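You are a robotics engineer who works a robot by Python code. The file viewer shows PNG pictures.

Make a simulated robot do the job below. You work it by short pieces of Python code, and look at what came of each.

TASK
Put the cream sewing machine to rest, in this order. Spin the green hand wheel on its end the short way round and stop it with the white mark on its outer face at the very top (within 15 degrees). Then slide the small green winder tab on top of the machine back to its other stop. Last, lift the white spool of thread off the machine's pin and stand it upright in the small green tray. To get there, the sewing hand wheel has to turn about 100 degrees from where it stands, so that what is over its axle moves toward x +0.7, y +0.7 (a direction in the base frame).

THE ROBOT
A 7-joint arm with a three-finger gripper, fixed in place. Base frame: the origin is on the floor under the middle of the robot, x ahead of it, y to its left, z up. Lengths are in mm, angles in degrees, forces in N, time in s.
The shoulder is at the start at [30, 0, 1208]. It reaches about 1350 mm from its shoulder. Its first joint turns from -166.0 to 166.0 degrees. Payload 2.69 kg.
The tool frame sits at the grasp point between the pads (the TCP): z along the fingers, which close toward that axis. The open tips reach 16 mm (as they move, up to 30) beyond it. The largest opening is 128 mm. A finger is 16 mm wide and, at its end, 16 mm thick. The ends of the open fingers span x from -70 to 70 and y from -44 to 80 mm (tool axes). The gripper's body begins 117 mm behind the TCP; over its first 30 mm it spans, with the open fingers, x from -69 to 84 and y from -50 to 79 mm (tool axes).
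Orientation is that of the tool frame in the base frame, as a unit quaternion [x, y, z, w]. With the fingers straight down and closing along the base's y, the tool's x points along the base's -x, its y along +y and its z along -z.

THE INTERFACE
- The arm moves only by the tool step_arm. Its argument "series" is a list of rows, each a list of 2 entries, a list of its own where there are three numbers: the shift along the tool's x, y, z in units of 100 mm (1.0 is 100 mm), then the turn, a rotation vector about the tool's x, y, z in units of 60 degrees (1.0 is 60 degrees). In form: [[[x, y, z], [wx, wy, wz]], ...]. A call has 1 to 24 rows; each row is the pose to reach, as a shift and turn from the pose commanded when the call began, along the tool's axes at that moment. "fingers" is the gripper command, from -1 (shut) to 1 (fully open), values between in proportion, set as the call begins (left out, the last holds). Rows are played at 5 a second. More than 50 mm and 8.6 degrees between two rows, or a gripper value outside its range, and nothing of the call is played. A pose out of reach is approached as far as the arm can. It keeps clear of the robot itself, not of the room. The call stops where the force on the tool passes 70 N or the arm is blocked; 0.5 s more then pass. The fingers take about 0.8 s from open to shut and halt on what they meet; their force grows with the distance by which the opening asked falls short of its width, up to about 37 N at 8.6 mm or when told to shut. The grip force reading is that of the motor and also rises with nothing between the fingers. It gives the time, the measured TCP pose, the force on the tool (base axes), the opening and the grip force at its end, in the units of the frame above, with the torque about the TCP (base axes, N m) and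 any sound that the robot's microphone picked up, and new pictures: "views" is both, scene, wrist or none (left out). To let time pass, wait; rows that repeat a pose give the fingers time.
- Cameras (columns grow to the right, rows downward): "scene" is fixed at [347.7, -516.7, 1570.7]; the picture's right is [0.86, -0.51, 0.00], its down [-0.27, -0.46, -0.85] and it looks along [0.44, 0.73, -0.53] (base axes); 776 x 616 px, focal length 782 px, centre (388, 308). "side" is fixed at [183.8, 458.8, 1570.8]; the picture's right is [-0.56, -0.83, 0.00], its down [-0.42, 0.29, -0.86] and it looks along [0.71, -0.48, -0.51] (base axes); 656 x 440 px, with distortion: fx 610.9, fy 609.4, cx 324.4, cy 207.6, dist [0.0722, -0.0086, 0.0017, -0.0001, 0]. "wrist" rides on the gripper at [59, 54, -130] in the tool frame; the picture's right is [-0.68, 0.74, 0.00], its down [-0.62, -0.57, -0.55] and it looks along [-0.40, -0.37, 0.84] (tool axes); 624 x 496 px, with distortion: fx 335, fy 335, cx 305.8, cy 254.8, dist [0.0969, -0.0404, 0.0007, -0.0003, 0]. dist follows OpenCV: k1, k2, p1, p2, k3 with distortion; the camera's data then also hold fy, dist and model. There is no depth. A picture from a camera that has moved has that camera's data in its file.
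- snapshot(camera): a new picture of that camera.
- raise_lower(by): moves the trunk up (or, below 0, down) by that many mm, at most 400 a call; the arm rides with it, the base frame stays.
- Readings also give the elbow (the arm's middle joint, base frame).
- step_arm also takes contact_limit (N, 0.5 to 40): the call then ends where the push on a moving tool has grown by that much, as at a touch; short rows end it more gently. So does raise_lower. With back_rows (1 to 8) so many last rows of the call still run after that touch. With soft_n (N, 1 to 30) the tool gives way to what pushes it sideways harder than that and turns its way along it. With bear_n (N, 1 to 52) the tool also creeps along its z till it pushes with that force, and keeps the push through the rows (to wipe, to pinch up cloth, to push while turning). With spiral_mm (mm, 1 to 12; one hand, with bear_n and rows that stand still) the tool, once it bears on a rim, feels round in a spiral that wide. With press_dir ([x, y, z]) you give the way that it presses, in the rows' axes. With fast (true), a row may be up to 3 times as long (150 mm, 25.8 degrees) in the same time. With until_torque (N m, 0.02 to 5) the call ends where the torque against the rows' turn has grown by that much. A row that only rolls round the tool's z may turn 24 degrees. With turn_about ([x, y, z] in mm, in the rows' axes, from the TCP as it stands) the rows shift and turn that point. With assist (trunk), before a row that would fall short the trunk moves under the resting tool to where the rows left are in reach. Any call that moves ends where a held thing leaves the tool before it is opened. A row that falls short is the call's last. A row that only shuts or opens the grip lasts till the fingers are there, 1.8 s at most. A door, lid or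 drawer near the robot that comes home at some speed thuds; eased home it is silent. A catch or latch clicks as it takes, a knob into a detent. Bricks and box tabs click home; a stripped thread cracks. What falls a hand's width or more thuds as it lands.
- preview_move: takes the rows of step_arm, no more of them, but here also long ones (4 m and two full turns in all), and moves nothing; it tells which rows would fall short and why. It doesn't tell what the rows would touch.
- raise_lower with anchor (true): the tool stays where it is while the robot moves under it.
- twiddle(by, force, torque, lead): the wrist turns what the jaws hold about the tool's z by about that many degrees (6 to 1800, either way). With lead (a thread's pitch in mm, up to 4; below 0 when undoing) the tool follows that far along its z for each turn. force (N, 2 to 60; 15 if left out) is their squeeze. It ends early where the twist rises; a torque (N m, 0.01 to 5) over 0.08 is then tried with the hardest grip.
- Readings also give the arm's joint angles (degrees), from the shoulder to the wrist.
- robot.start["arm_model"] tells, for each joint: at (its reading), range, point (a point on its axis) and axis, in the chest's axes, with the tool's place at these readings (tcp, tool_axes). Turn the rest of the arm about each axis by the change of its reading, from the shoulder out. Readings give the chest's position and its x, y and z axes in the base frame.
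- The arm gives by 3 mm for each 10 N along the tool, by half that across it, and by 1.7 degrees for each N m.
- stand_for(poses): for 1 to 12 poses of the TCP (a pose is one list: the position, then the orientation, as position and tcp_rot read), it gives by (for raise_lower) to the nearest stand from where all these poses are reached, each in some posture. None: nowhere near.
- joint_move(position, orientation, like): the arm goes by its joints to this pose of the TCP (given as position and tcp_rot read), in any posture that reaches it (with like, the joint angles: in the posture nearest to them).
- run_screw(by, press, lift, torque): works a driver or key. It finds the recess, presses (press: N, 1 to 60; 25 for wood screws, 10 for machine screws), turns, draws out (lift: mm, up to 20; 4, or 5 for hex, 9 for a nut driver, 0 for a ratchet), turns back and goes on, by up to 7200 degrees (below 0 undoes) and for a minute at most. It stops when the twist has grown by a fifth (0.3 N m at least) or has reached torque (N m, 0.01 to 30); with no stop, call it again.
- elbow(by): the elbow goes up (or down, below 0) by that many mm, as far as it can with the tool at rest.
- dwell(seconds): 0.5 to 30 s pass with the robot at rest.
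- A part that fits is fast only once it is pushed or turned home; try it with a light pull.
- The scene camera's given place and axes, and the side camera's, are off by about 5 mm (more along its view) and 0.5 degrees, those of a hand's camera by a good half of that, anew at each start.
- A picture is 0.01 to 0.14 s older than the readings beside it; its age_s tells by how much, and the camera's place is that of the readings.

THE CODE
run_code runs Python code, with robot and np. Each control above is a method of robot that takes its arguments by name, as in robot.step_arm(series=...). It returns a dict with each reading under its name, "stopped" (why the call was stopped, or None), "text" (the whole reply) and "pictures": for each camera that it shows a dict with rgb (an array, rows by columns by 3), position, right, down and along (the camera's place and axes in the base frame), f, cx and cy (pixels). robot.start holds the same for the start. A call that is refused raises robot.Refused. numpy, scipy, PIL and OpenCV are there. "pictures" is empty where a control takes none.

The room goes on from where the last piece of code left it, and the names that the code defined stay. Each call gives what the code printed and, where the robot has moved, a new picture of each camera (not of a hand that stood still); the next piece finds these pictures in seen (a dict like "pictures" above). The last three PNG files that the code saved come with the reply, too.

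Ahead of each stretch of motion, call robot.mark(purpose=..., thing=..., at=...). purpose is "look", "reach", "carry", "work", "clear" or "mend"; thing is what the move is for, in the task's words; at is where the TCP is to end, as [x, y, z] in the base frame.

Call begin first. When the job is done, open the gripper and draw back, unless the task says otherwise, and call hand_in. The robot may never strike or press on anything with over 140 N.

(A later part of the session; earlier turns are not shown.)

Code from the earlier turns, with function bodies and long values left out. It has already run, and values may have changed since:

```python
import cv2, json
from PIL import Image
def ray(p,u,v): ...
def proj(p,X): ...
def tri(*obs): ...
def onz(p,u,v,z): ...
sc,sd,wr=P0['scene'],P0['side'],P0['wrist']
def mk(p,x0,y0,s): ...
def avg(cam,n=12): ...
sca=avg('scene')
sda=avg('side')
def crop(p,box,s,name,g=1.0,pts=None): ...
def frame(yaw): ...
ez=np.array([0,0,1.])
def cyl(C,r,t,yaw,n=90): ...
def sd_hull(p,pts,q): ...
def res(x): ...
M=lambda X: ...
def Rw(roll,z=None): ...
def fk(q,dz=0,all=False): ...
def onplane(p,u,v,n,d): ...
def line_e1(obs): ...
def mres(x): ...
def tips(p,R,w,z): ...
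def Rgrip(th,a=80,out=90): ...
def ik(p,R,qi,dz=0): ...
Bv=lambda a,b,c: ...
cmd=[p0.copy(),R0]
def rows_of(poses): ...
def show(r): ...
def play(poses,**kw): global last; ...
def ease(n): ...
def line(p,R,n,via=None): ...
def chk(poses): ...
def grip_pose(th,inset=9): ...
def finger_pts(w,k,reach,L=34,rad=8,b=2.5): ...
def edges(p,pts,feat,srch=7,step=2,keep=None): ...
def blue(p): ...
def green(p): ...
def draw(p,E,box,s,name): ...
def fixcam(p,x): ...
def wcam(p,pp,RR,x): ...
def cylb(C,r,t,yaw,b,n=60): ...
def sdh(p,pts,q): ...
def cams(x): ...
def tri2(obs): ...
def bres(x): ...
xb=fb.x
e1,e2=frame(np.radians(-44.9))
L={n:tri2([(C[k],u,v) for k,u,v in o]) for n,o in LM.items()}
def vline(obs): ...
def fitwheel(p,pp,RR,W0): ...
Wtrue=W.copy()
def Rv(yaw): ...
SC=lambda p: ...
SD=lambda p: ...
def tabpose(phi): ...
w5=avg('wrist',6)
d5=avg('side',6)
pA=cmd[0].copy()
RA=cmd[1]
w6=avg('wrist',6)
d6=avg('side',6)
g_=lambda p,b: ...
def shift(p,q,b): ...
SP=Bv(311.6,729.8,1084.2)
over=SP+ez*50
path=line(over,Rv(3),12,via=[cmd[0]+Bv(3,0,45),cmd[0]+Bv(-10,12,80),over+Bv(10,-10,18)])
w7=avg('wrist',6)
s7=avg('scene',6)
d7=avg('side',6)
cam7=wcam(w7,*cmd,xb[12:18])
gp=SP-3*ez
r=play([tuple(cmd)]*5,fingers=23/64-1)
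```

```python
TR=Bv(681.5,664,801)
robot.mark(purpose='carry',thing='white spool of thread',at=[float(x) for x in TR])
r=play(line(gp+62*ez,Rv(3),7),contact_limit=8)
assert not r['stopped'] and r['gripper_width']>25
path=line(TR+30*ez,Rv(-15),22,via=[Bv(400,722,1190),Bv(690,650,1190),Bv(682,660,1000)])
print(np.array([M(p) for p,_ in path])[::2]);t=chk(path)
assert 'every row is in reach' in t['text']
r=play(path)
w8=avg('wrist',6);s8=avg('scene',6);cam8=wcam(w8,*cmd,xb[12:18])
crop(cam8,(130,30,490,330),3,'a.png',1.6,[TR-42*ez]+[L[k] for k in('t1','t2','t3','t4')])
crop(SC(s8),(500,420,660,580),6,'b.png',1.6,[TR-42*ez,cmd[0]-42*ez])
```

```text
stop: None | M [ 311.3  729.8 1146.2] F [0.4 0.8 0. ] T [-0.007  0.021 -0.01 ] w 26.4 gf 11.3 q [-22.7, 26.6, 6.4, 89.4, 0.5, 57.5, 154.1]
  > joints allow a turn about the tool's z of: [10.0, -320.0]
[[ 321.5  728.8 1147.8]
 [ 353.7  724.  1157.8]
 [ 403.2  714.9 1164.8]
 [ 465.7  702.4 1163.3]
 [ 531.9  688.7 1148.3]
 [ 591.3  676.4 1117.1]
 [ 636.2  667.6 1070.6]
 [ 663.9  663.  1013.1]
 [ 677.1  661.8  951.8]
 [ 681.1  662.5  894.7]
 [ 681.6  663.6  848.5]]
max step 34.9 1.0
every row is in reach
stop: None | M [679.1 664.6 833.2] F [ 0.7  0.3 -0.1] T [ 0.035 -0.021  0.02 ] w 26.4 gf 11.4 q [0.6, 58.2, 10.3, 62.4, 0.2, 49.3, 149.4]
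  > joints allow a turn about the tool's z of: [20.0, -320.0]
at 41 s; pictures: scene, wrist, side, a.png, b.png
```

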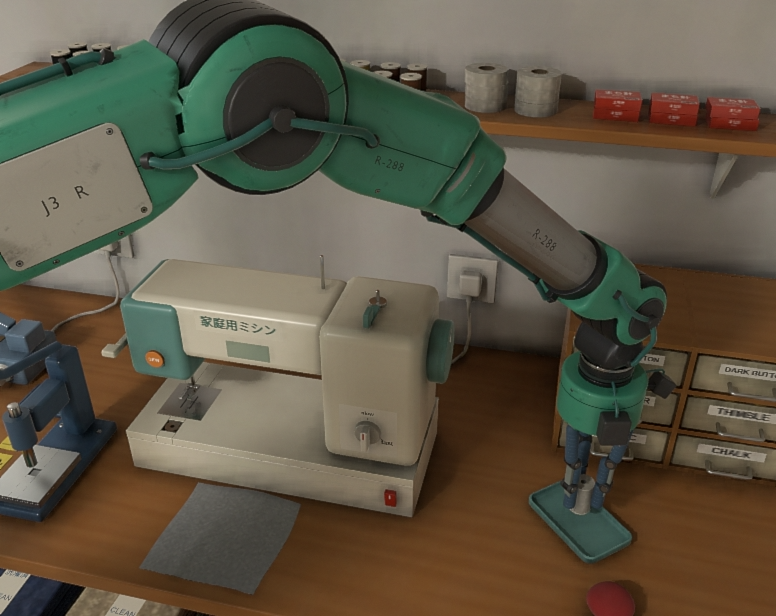

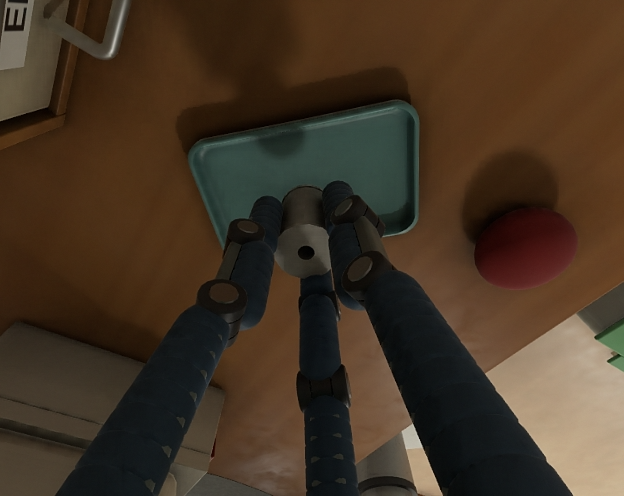

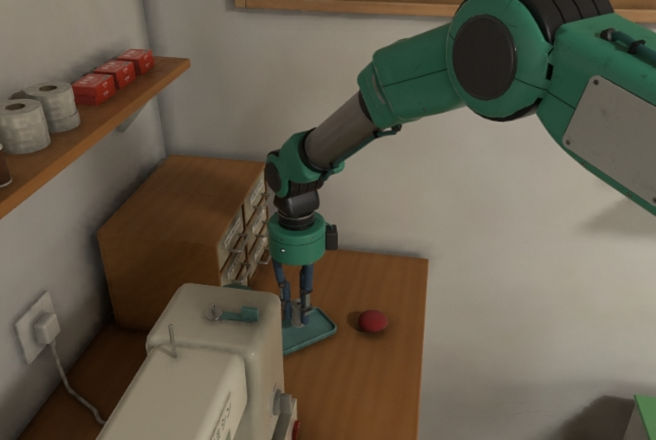

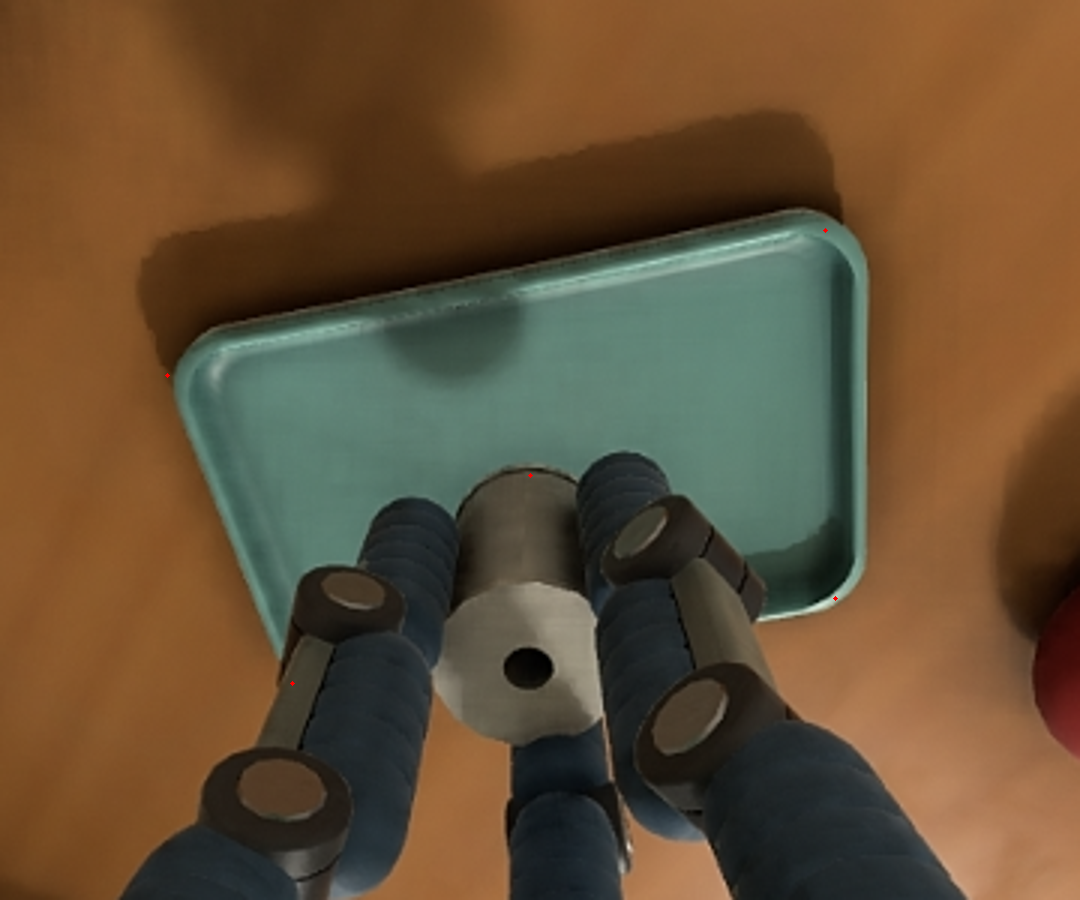

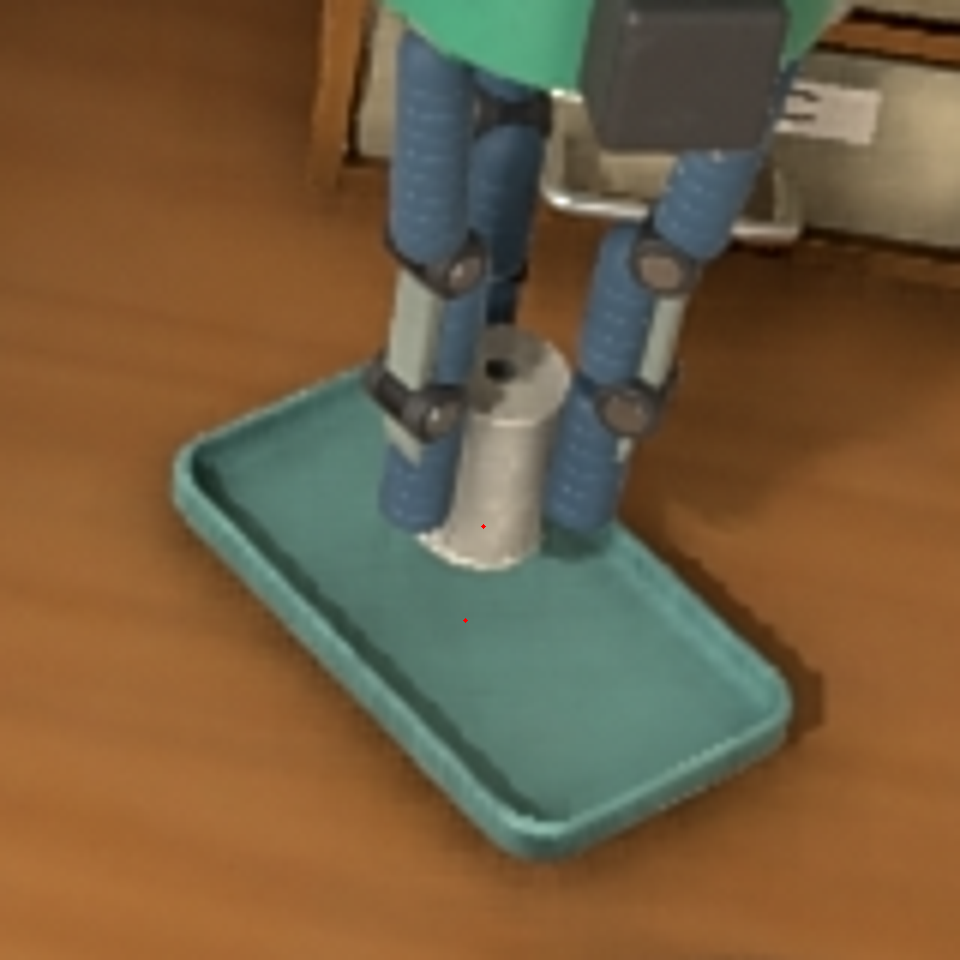

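```python
pS=cmd[0].copy()
dz=np.r_[4,9,14,18.5,22,np.arange(24,42.1,1.5)]
r=play([(pS-ez*k+Bv(4.5,3,0)*min(1,k/20),cmd[1]) for k in dz],contact_limit=2.5)
s9=avg('scene',6);crop(SC(s9),(500,420,660,580),6,'b.png',1.6)
print(M(cmd[1].apply([0,0,100])))
```

```text
stop: stopped in row 8: the force on the tool changed by as much as was asked; the commanded pose now lies on the row's line, as far along as the tool got | M [685.8 668.3 806.5] F [0.1 0.6 0.7] T [ 0.014  0.028 -0.01 ] w 26.4 gf 11.6 q [0.7, 60.8, 10.3, 60.3, 0.2, 48.8, 149.2]
  > joints allow a turn about the tool's z of: [20.0, -320.0]
  > stopped in row 8: the force on the tool changed by as much as was asked; the commanded pose now lies on the row's line, as far along as the tool got
[  -0.3   -0.1 -100. ]
at 43 s; pictures: scene, wrist, side, b.png
```

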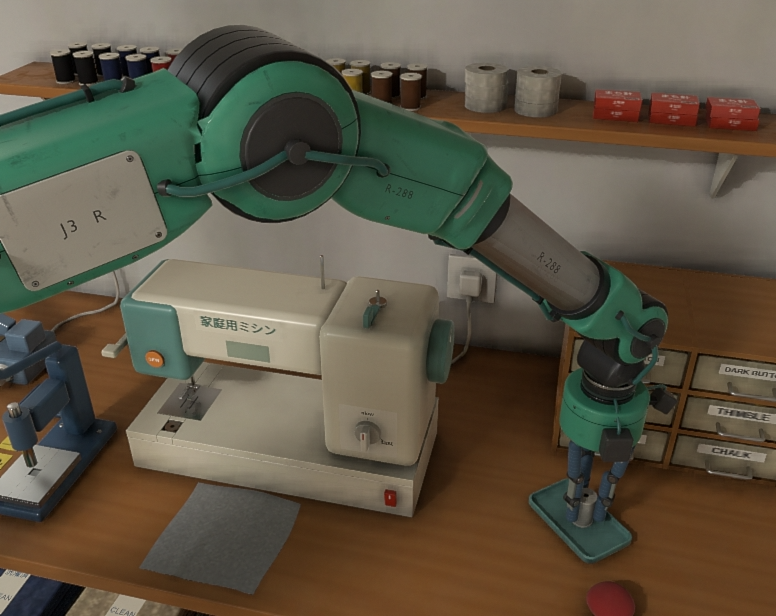

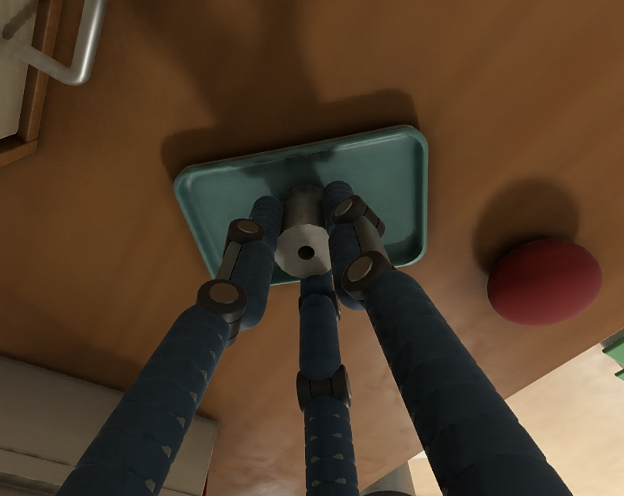

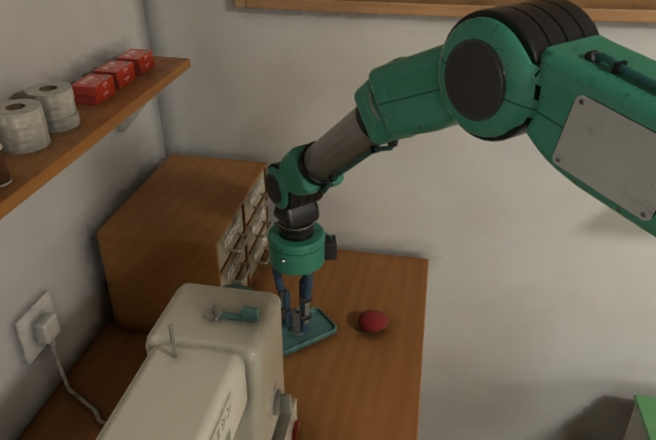

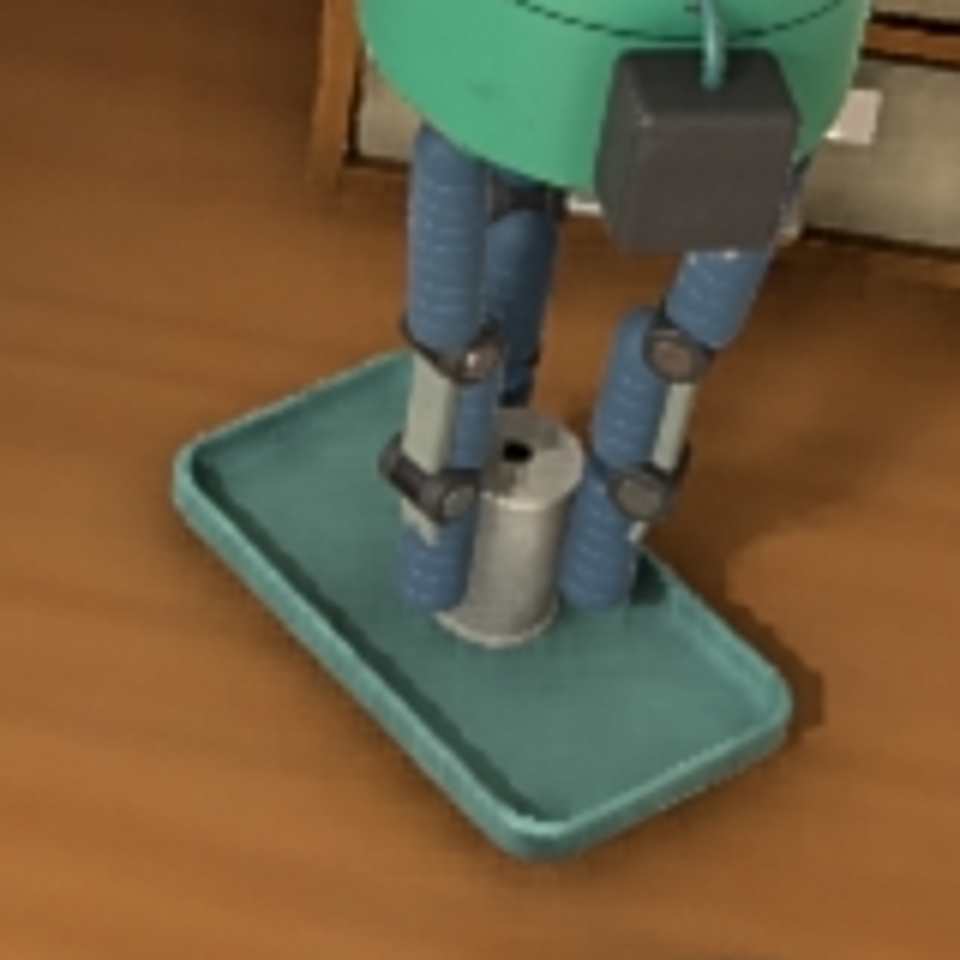

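```python
w9=avg('wrist',8);cam9=wcam(w9,*cmd,xb[12:18])
print('spool shift in hand',shift(w8,w9,(285,232,325,270)))
a=mk(SC(sc),500,450,6)
print('rim',M(tri2([a(788,520),(cam9,423,130)])),M(tri2([a(415,175),(cam9,177,174)])),M(tri2([a(530,650),(cam9,421,258)])))
crop(cam9,(160,110,440,300),4,'a.png',2.0)
```

```text
spool shift in hand [0.06176858 0.02864358]
rim [750.3 645.3 771.4] [666.9 735.9 768. ] [696.3 595.9 771.2]
at 43 s; pictures: a.png
```

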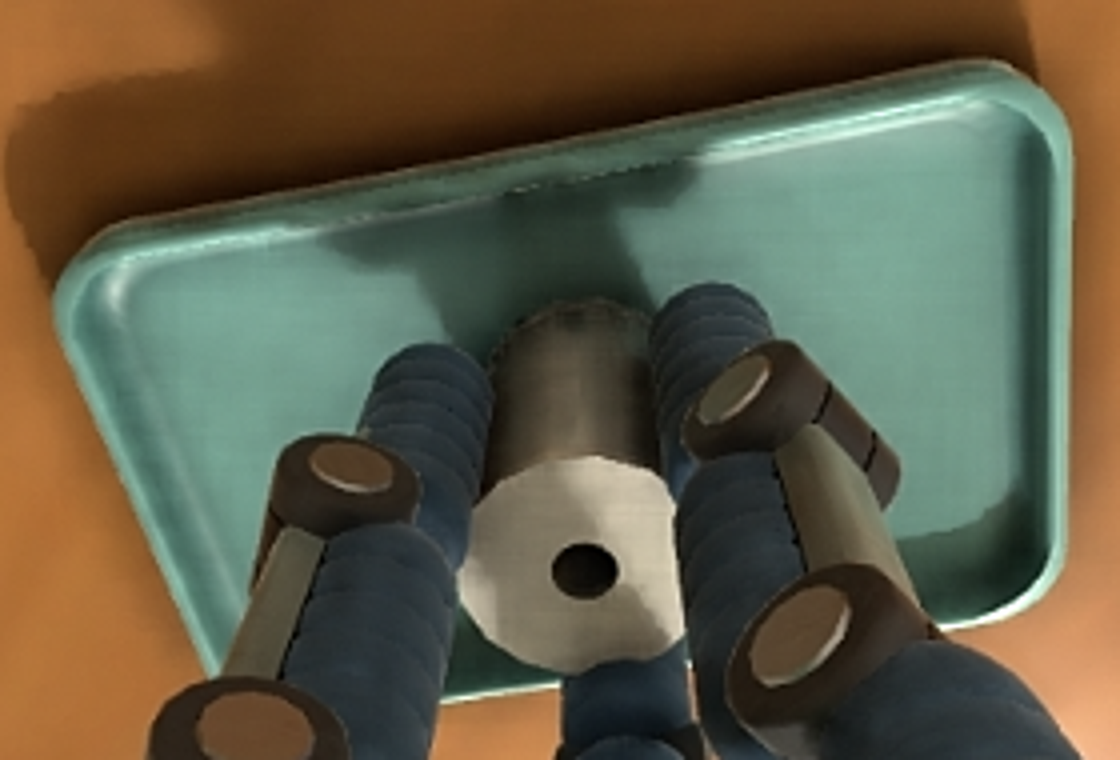

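```python
pS=cmd[0].copy();end=pS+Bv(0,-60,240)
robot.mark(purpose='clear',thing='white spool of thread',at=[float(x) for x in end])
r=play([tuple(cmd)]*4+[(pS+ez*k,cmd[1]) for k in(6,20,42,70)],fingers=50/64-1)
assert not r['stopped']
r=play(line(end,cmd[1],7,via=[cmd[0]+Bv(0,-20,85)]),fingers=1)
wf=avg('wrist',6);sf=avg('scene',8);df=avg('side',8);camf=wcam(wf,*cmd,xb[12:18])
crop(SC(sf),(300,235,660,590),3,'a.png',1.5)
crop(SC(sf),(405,305,475,395),12,'b.png',1.6,[Wtrue+ez*15,Wtrue+ez*38.5])
print('tab shift px since release',shift(s7,sf,(358,285,395,332)),shift(d7,df,(203,300,265,326)))
Image.fromarray(np.clip(np.abs(sf['rgb']-sca['rgb'])*4,0,255).astype(np.uint8)).save('c.png')
```

```text
stop: None | M [684.8 668.6 878.2] F [-0.1  0.2 -0.4] T [-0.    -0.014  0.03 ] w 50.1 gf 0.1 q [0.7, 55.9, 9.6, 62.4, 0.2, 52.2, 149.3]
  > joints allow a turn about the tool's z of: [20.0, -320.0]
stop: None | M [ 686.5  607.6 1048.1] F [-0.3 -0.6  0.1] T [-0.021 -0.007  0.01 ] w 127.9 gf 0.0 q [3.7, 42.2, 8.7, 69.9, 0.5, 59.2, 146.1]
  > joints allow a turn about the tool's z of: [20.0, -310.0]
tab shift px since release [0.3133845 1.4189868] [ 1.4735154 -1.1969035]
at 48 s; pictures: scene, wrist, side, a.png, b.png, c.png
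```

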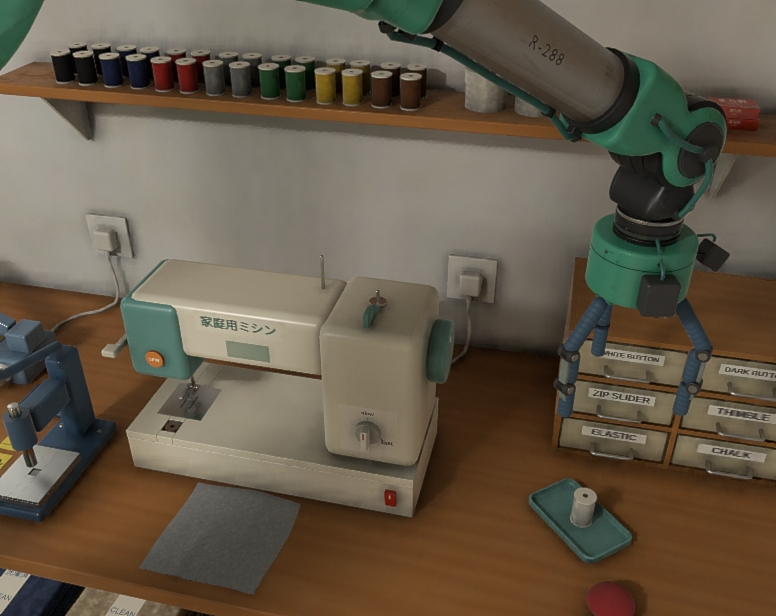

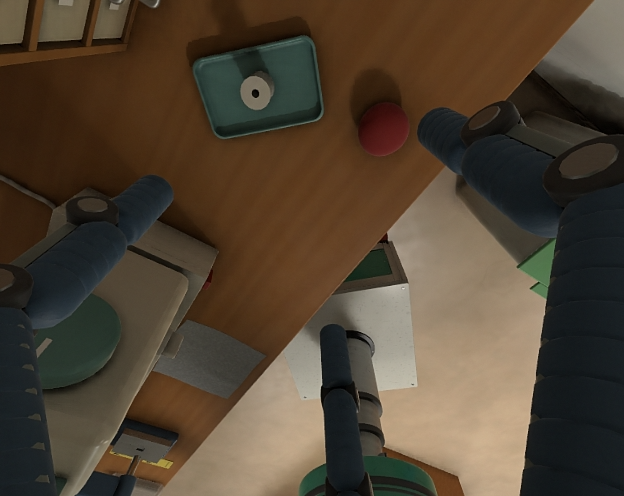

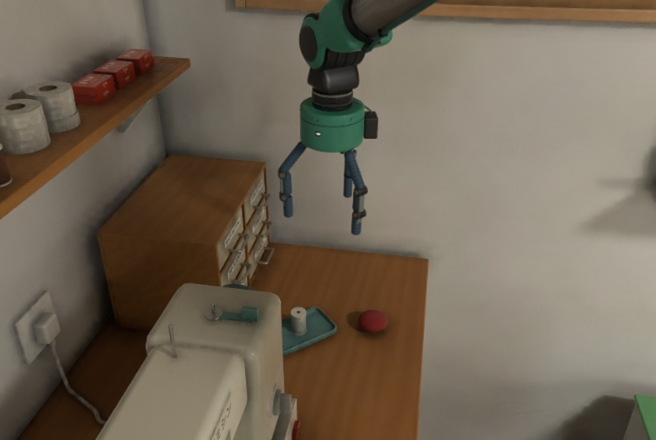

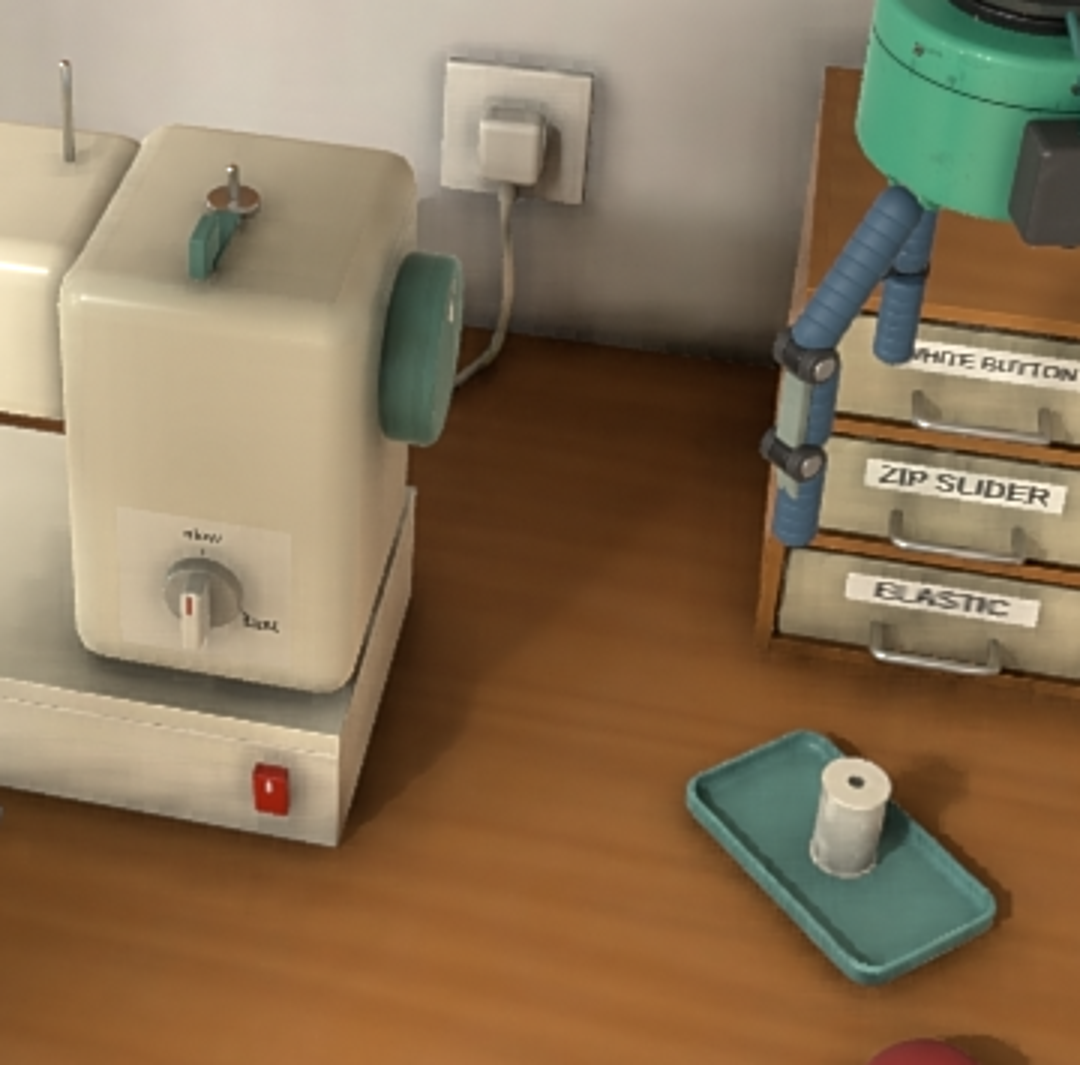

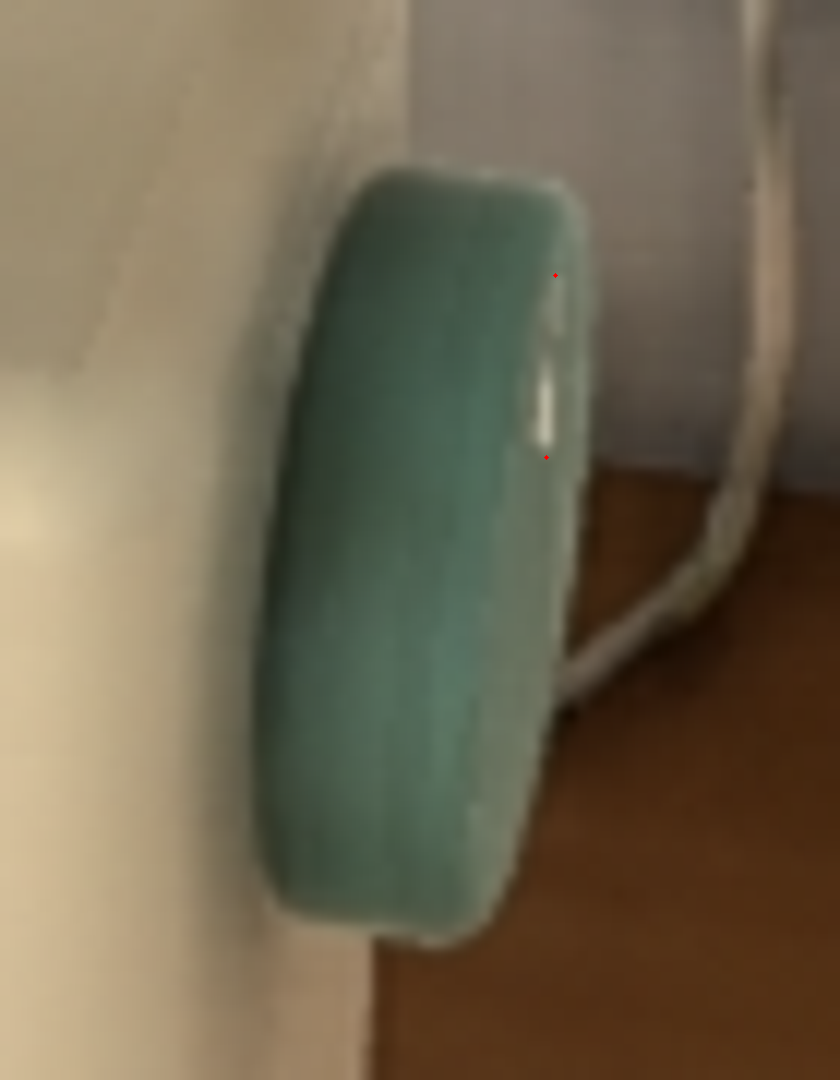

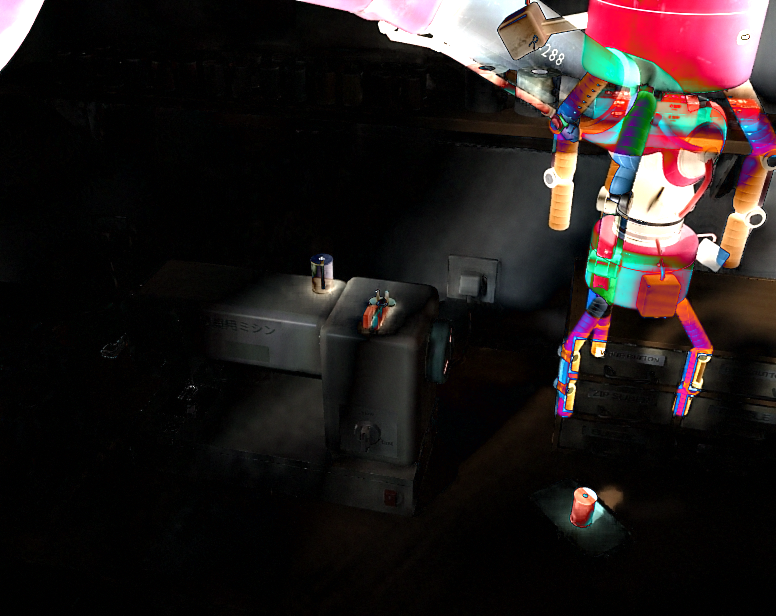

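```python
print('tab only',shift(s7,sf,(358,309,382,332)),shift(d7,df,(236,302,263,326)),'from start',shift(s7,s8,(358,309,382,332)))
def tile(ps,box,s,name):
    ims=[]
    for p in ps:crop(p,box,s,'t.png',1.6);ims.append(np.array(Image.open('t.png')))
    Image.fromarray(np.vstack(ims)).save(name)
tile([sda,d6,d7,df],(195,292,275,328),8,'a.png');tile([sca,sf],(90,320,230,440),4,'b.png')
crop(camf,(10,280,140,400),8,'c.png',1.6,[Wtrue+ez*15,Wtrue+ez*27,Wtrue+ez*38.5])
```

```text
tab only [-0.1746345  1.9100633] [ 0.06395587 -0.4482162 ] from start [-0.27808765  1.9984492 ]
at 48 s; pictures: t.png, b.png, c.png
```

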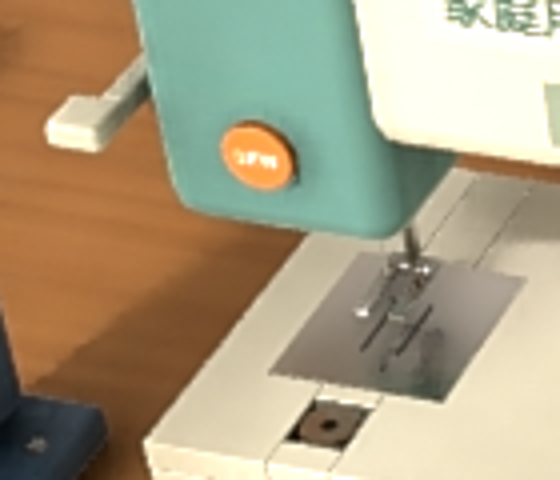

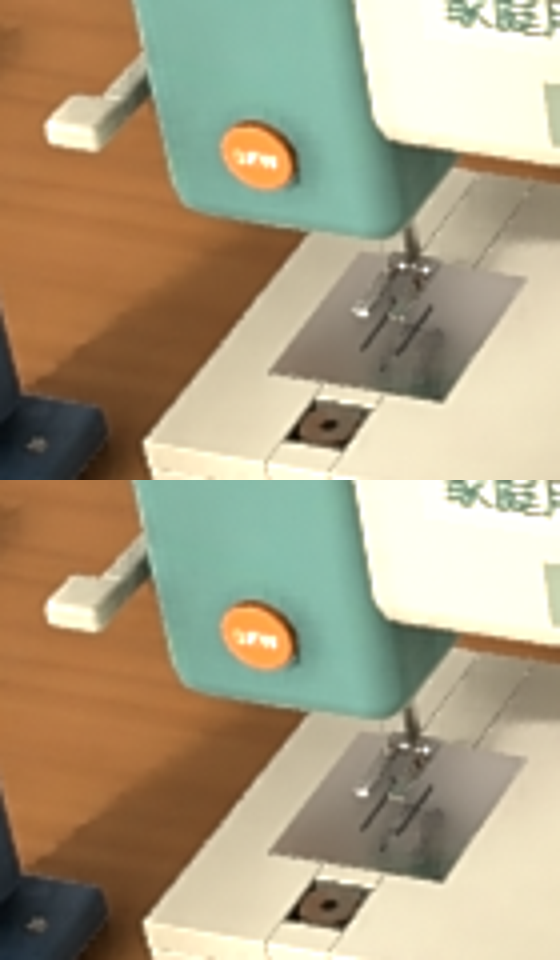

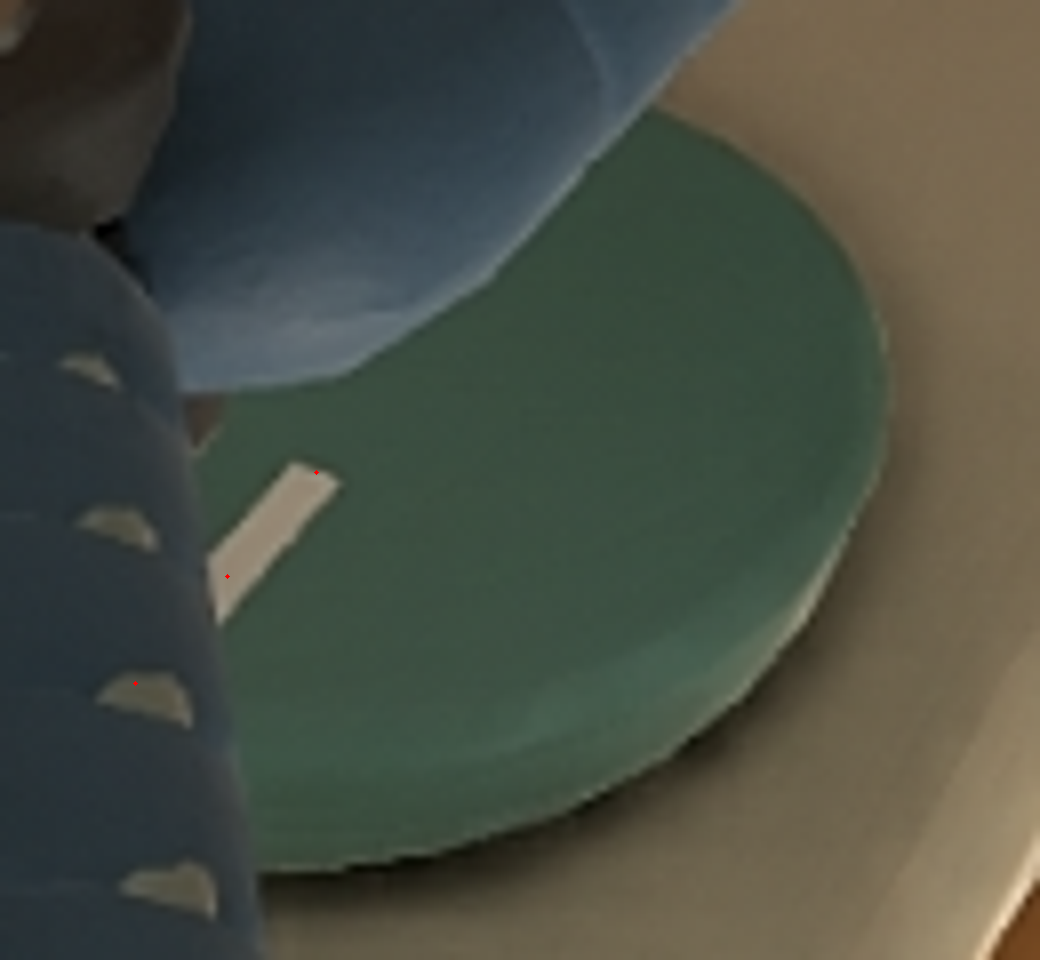

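```python
tile([sda,d6,d7,df],(195,292,275,328),8,'a.png');tile([sca,s7,sf],(350,283,410,335),7,'b.png')
def cen(p,b):
    g=green(p)[b[1]:b[3],b[0]:b[2]]>.04;y,x=np.nonzero(g);return np.round([x.mean()+b[0],y.mean()+b[1]],2)
print([cen(p,(355,305,400,335)) for p in(sca,s7,sf)],[cen(p,(230,296,268,326)) for p in(sda,d7,df)])
```

```text
[array([378.83, 316.64]), array([369.38, 315.38]), array([369.45, 315.42])] [array([247.3 , 308.76]), array([245.48, 314.6 ]), array([245.45, 314.54])]
at 48 s; pictures: a.png, t.png, b.png
```

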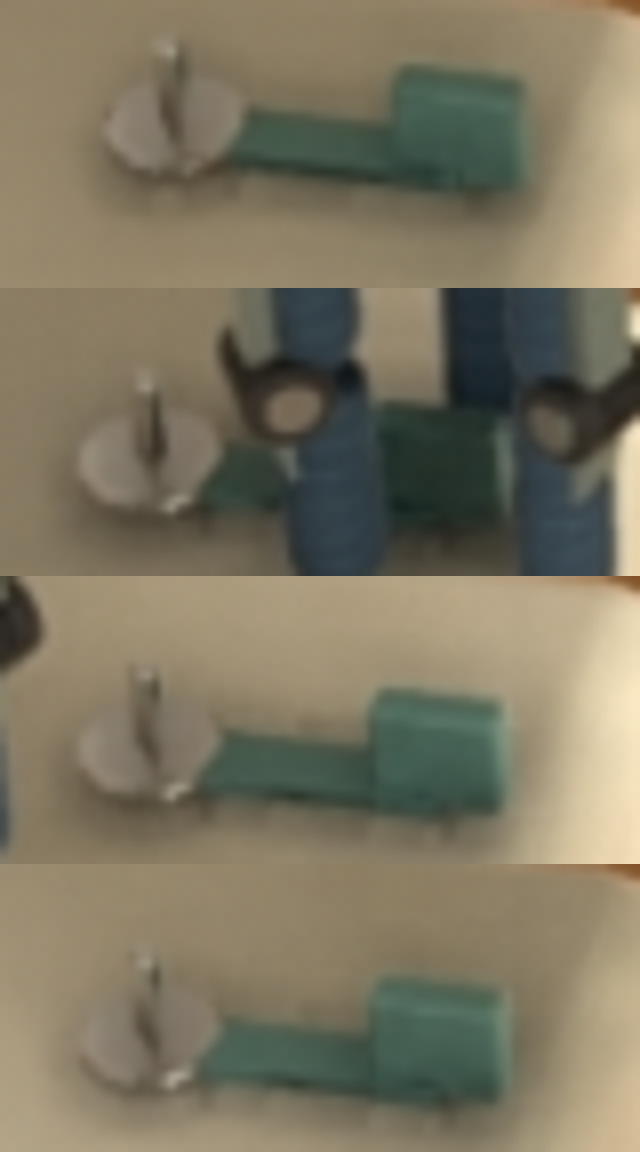

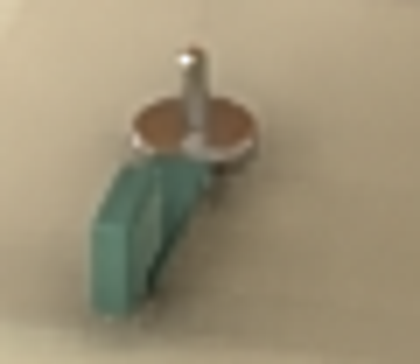

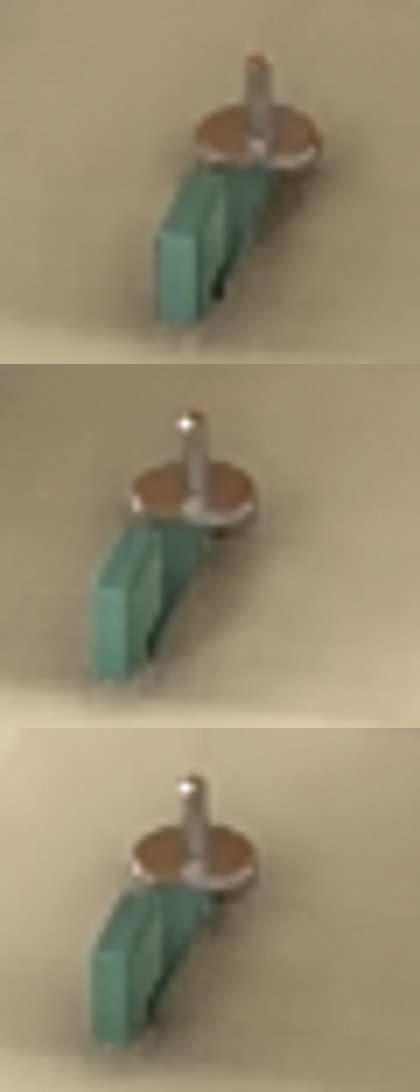

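Request:
hand_in()

```text
Handed in.
```

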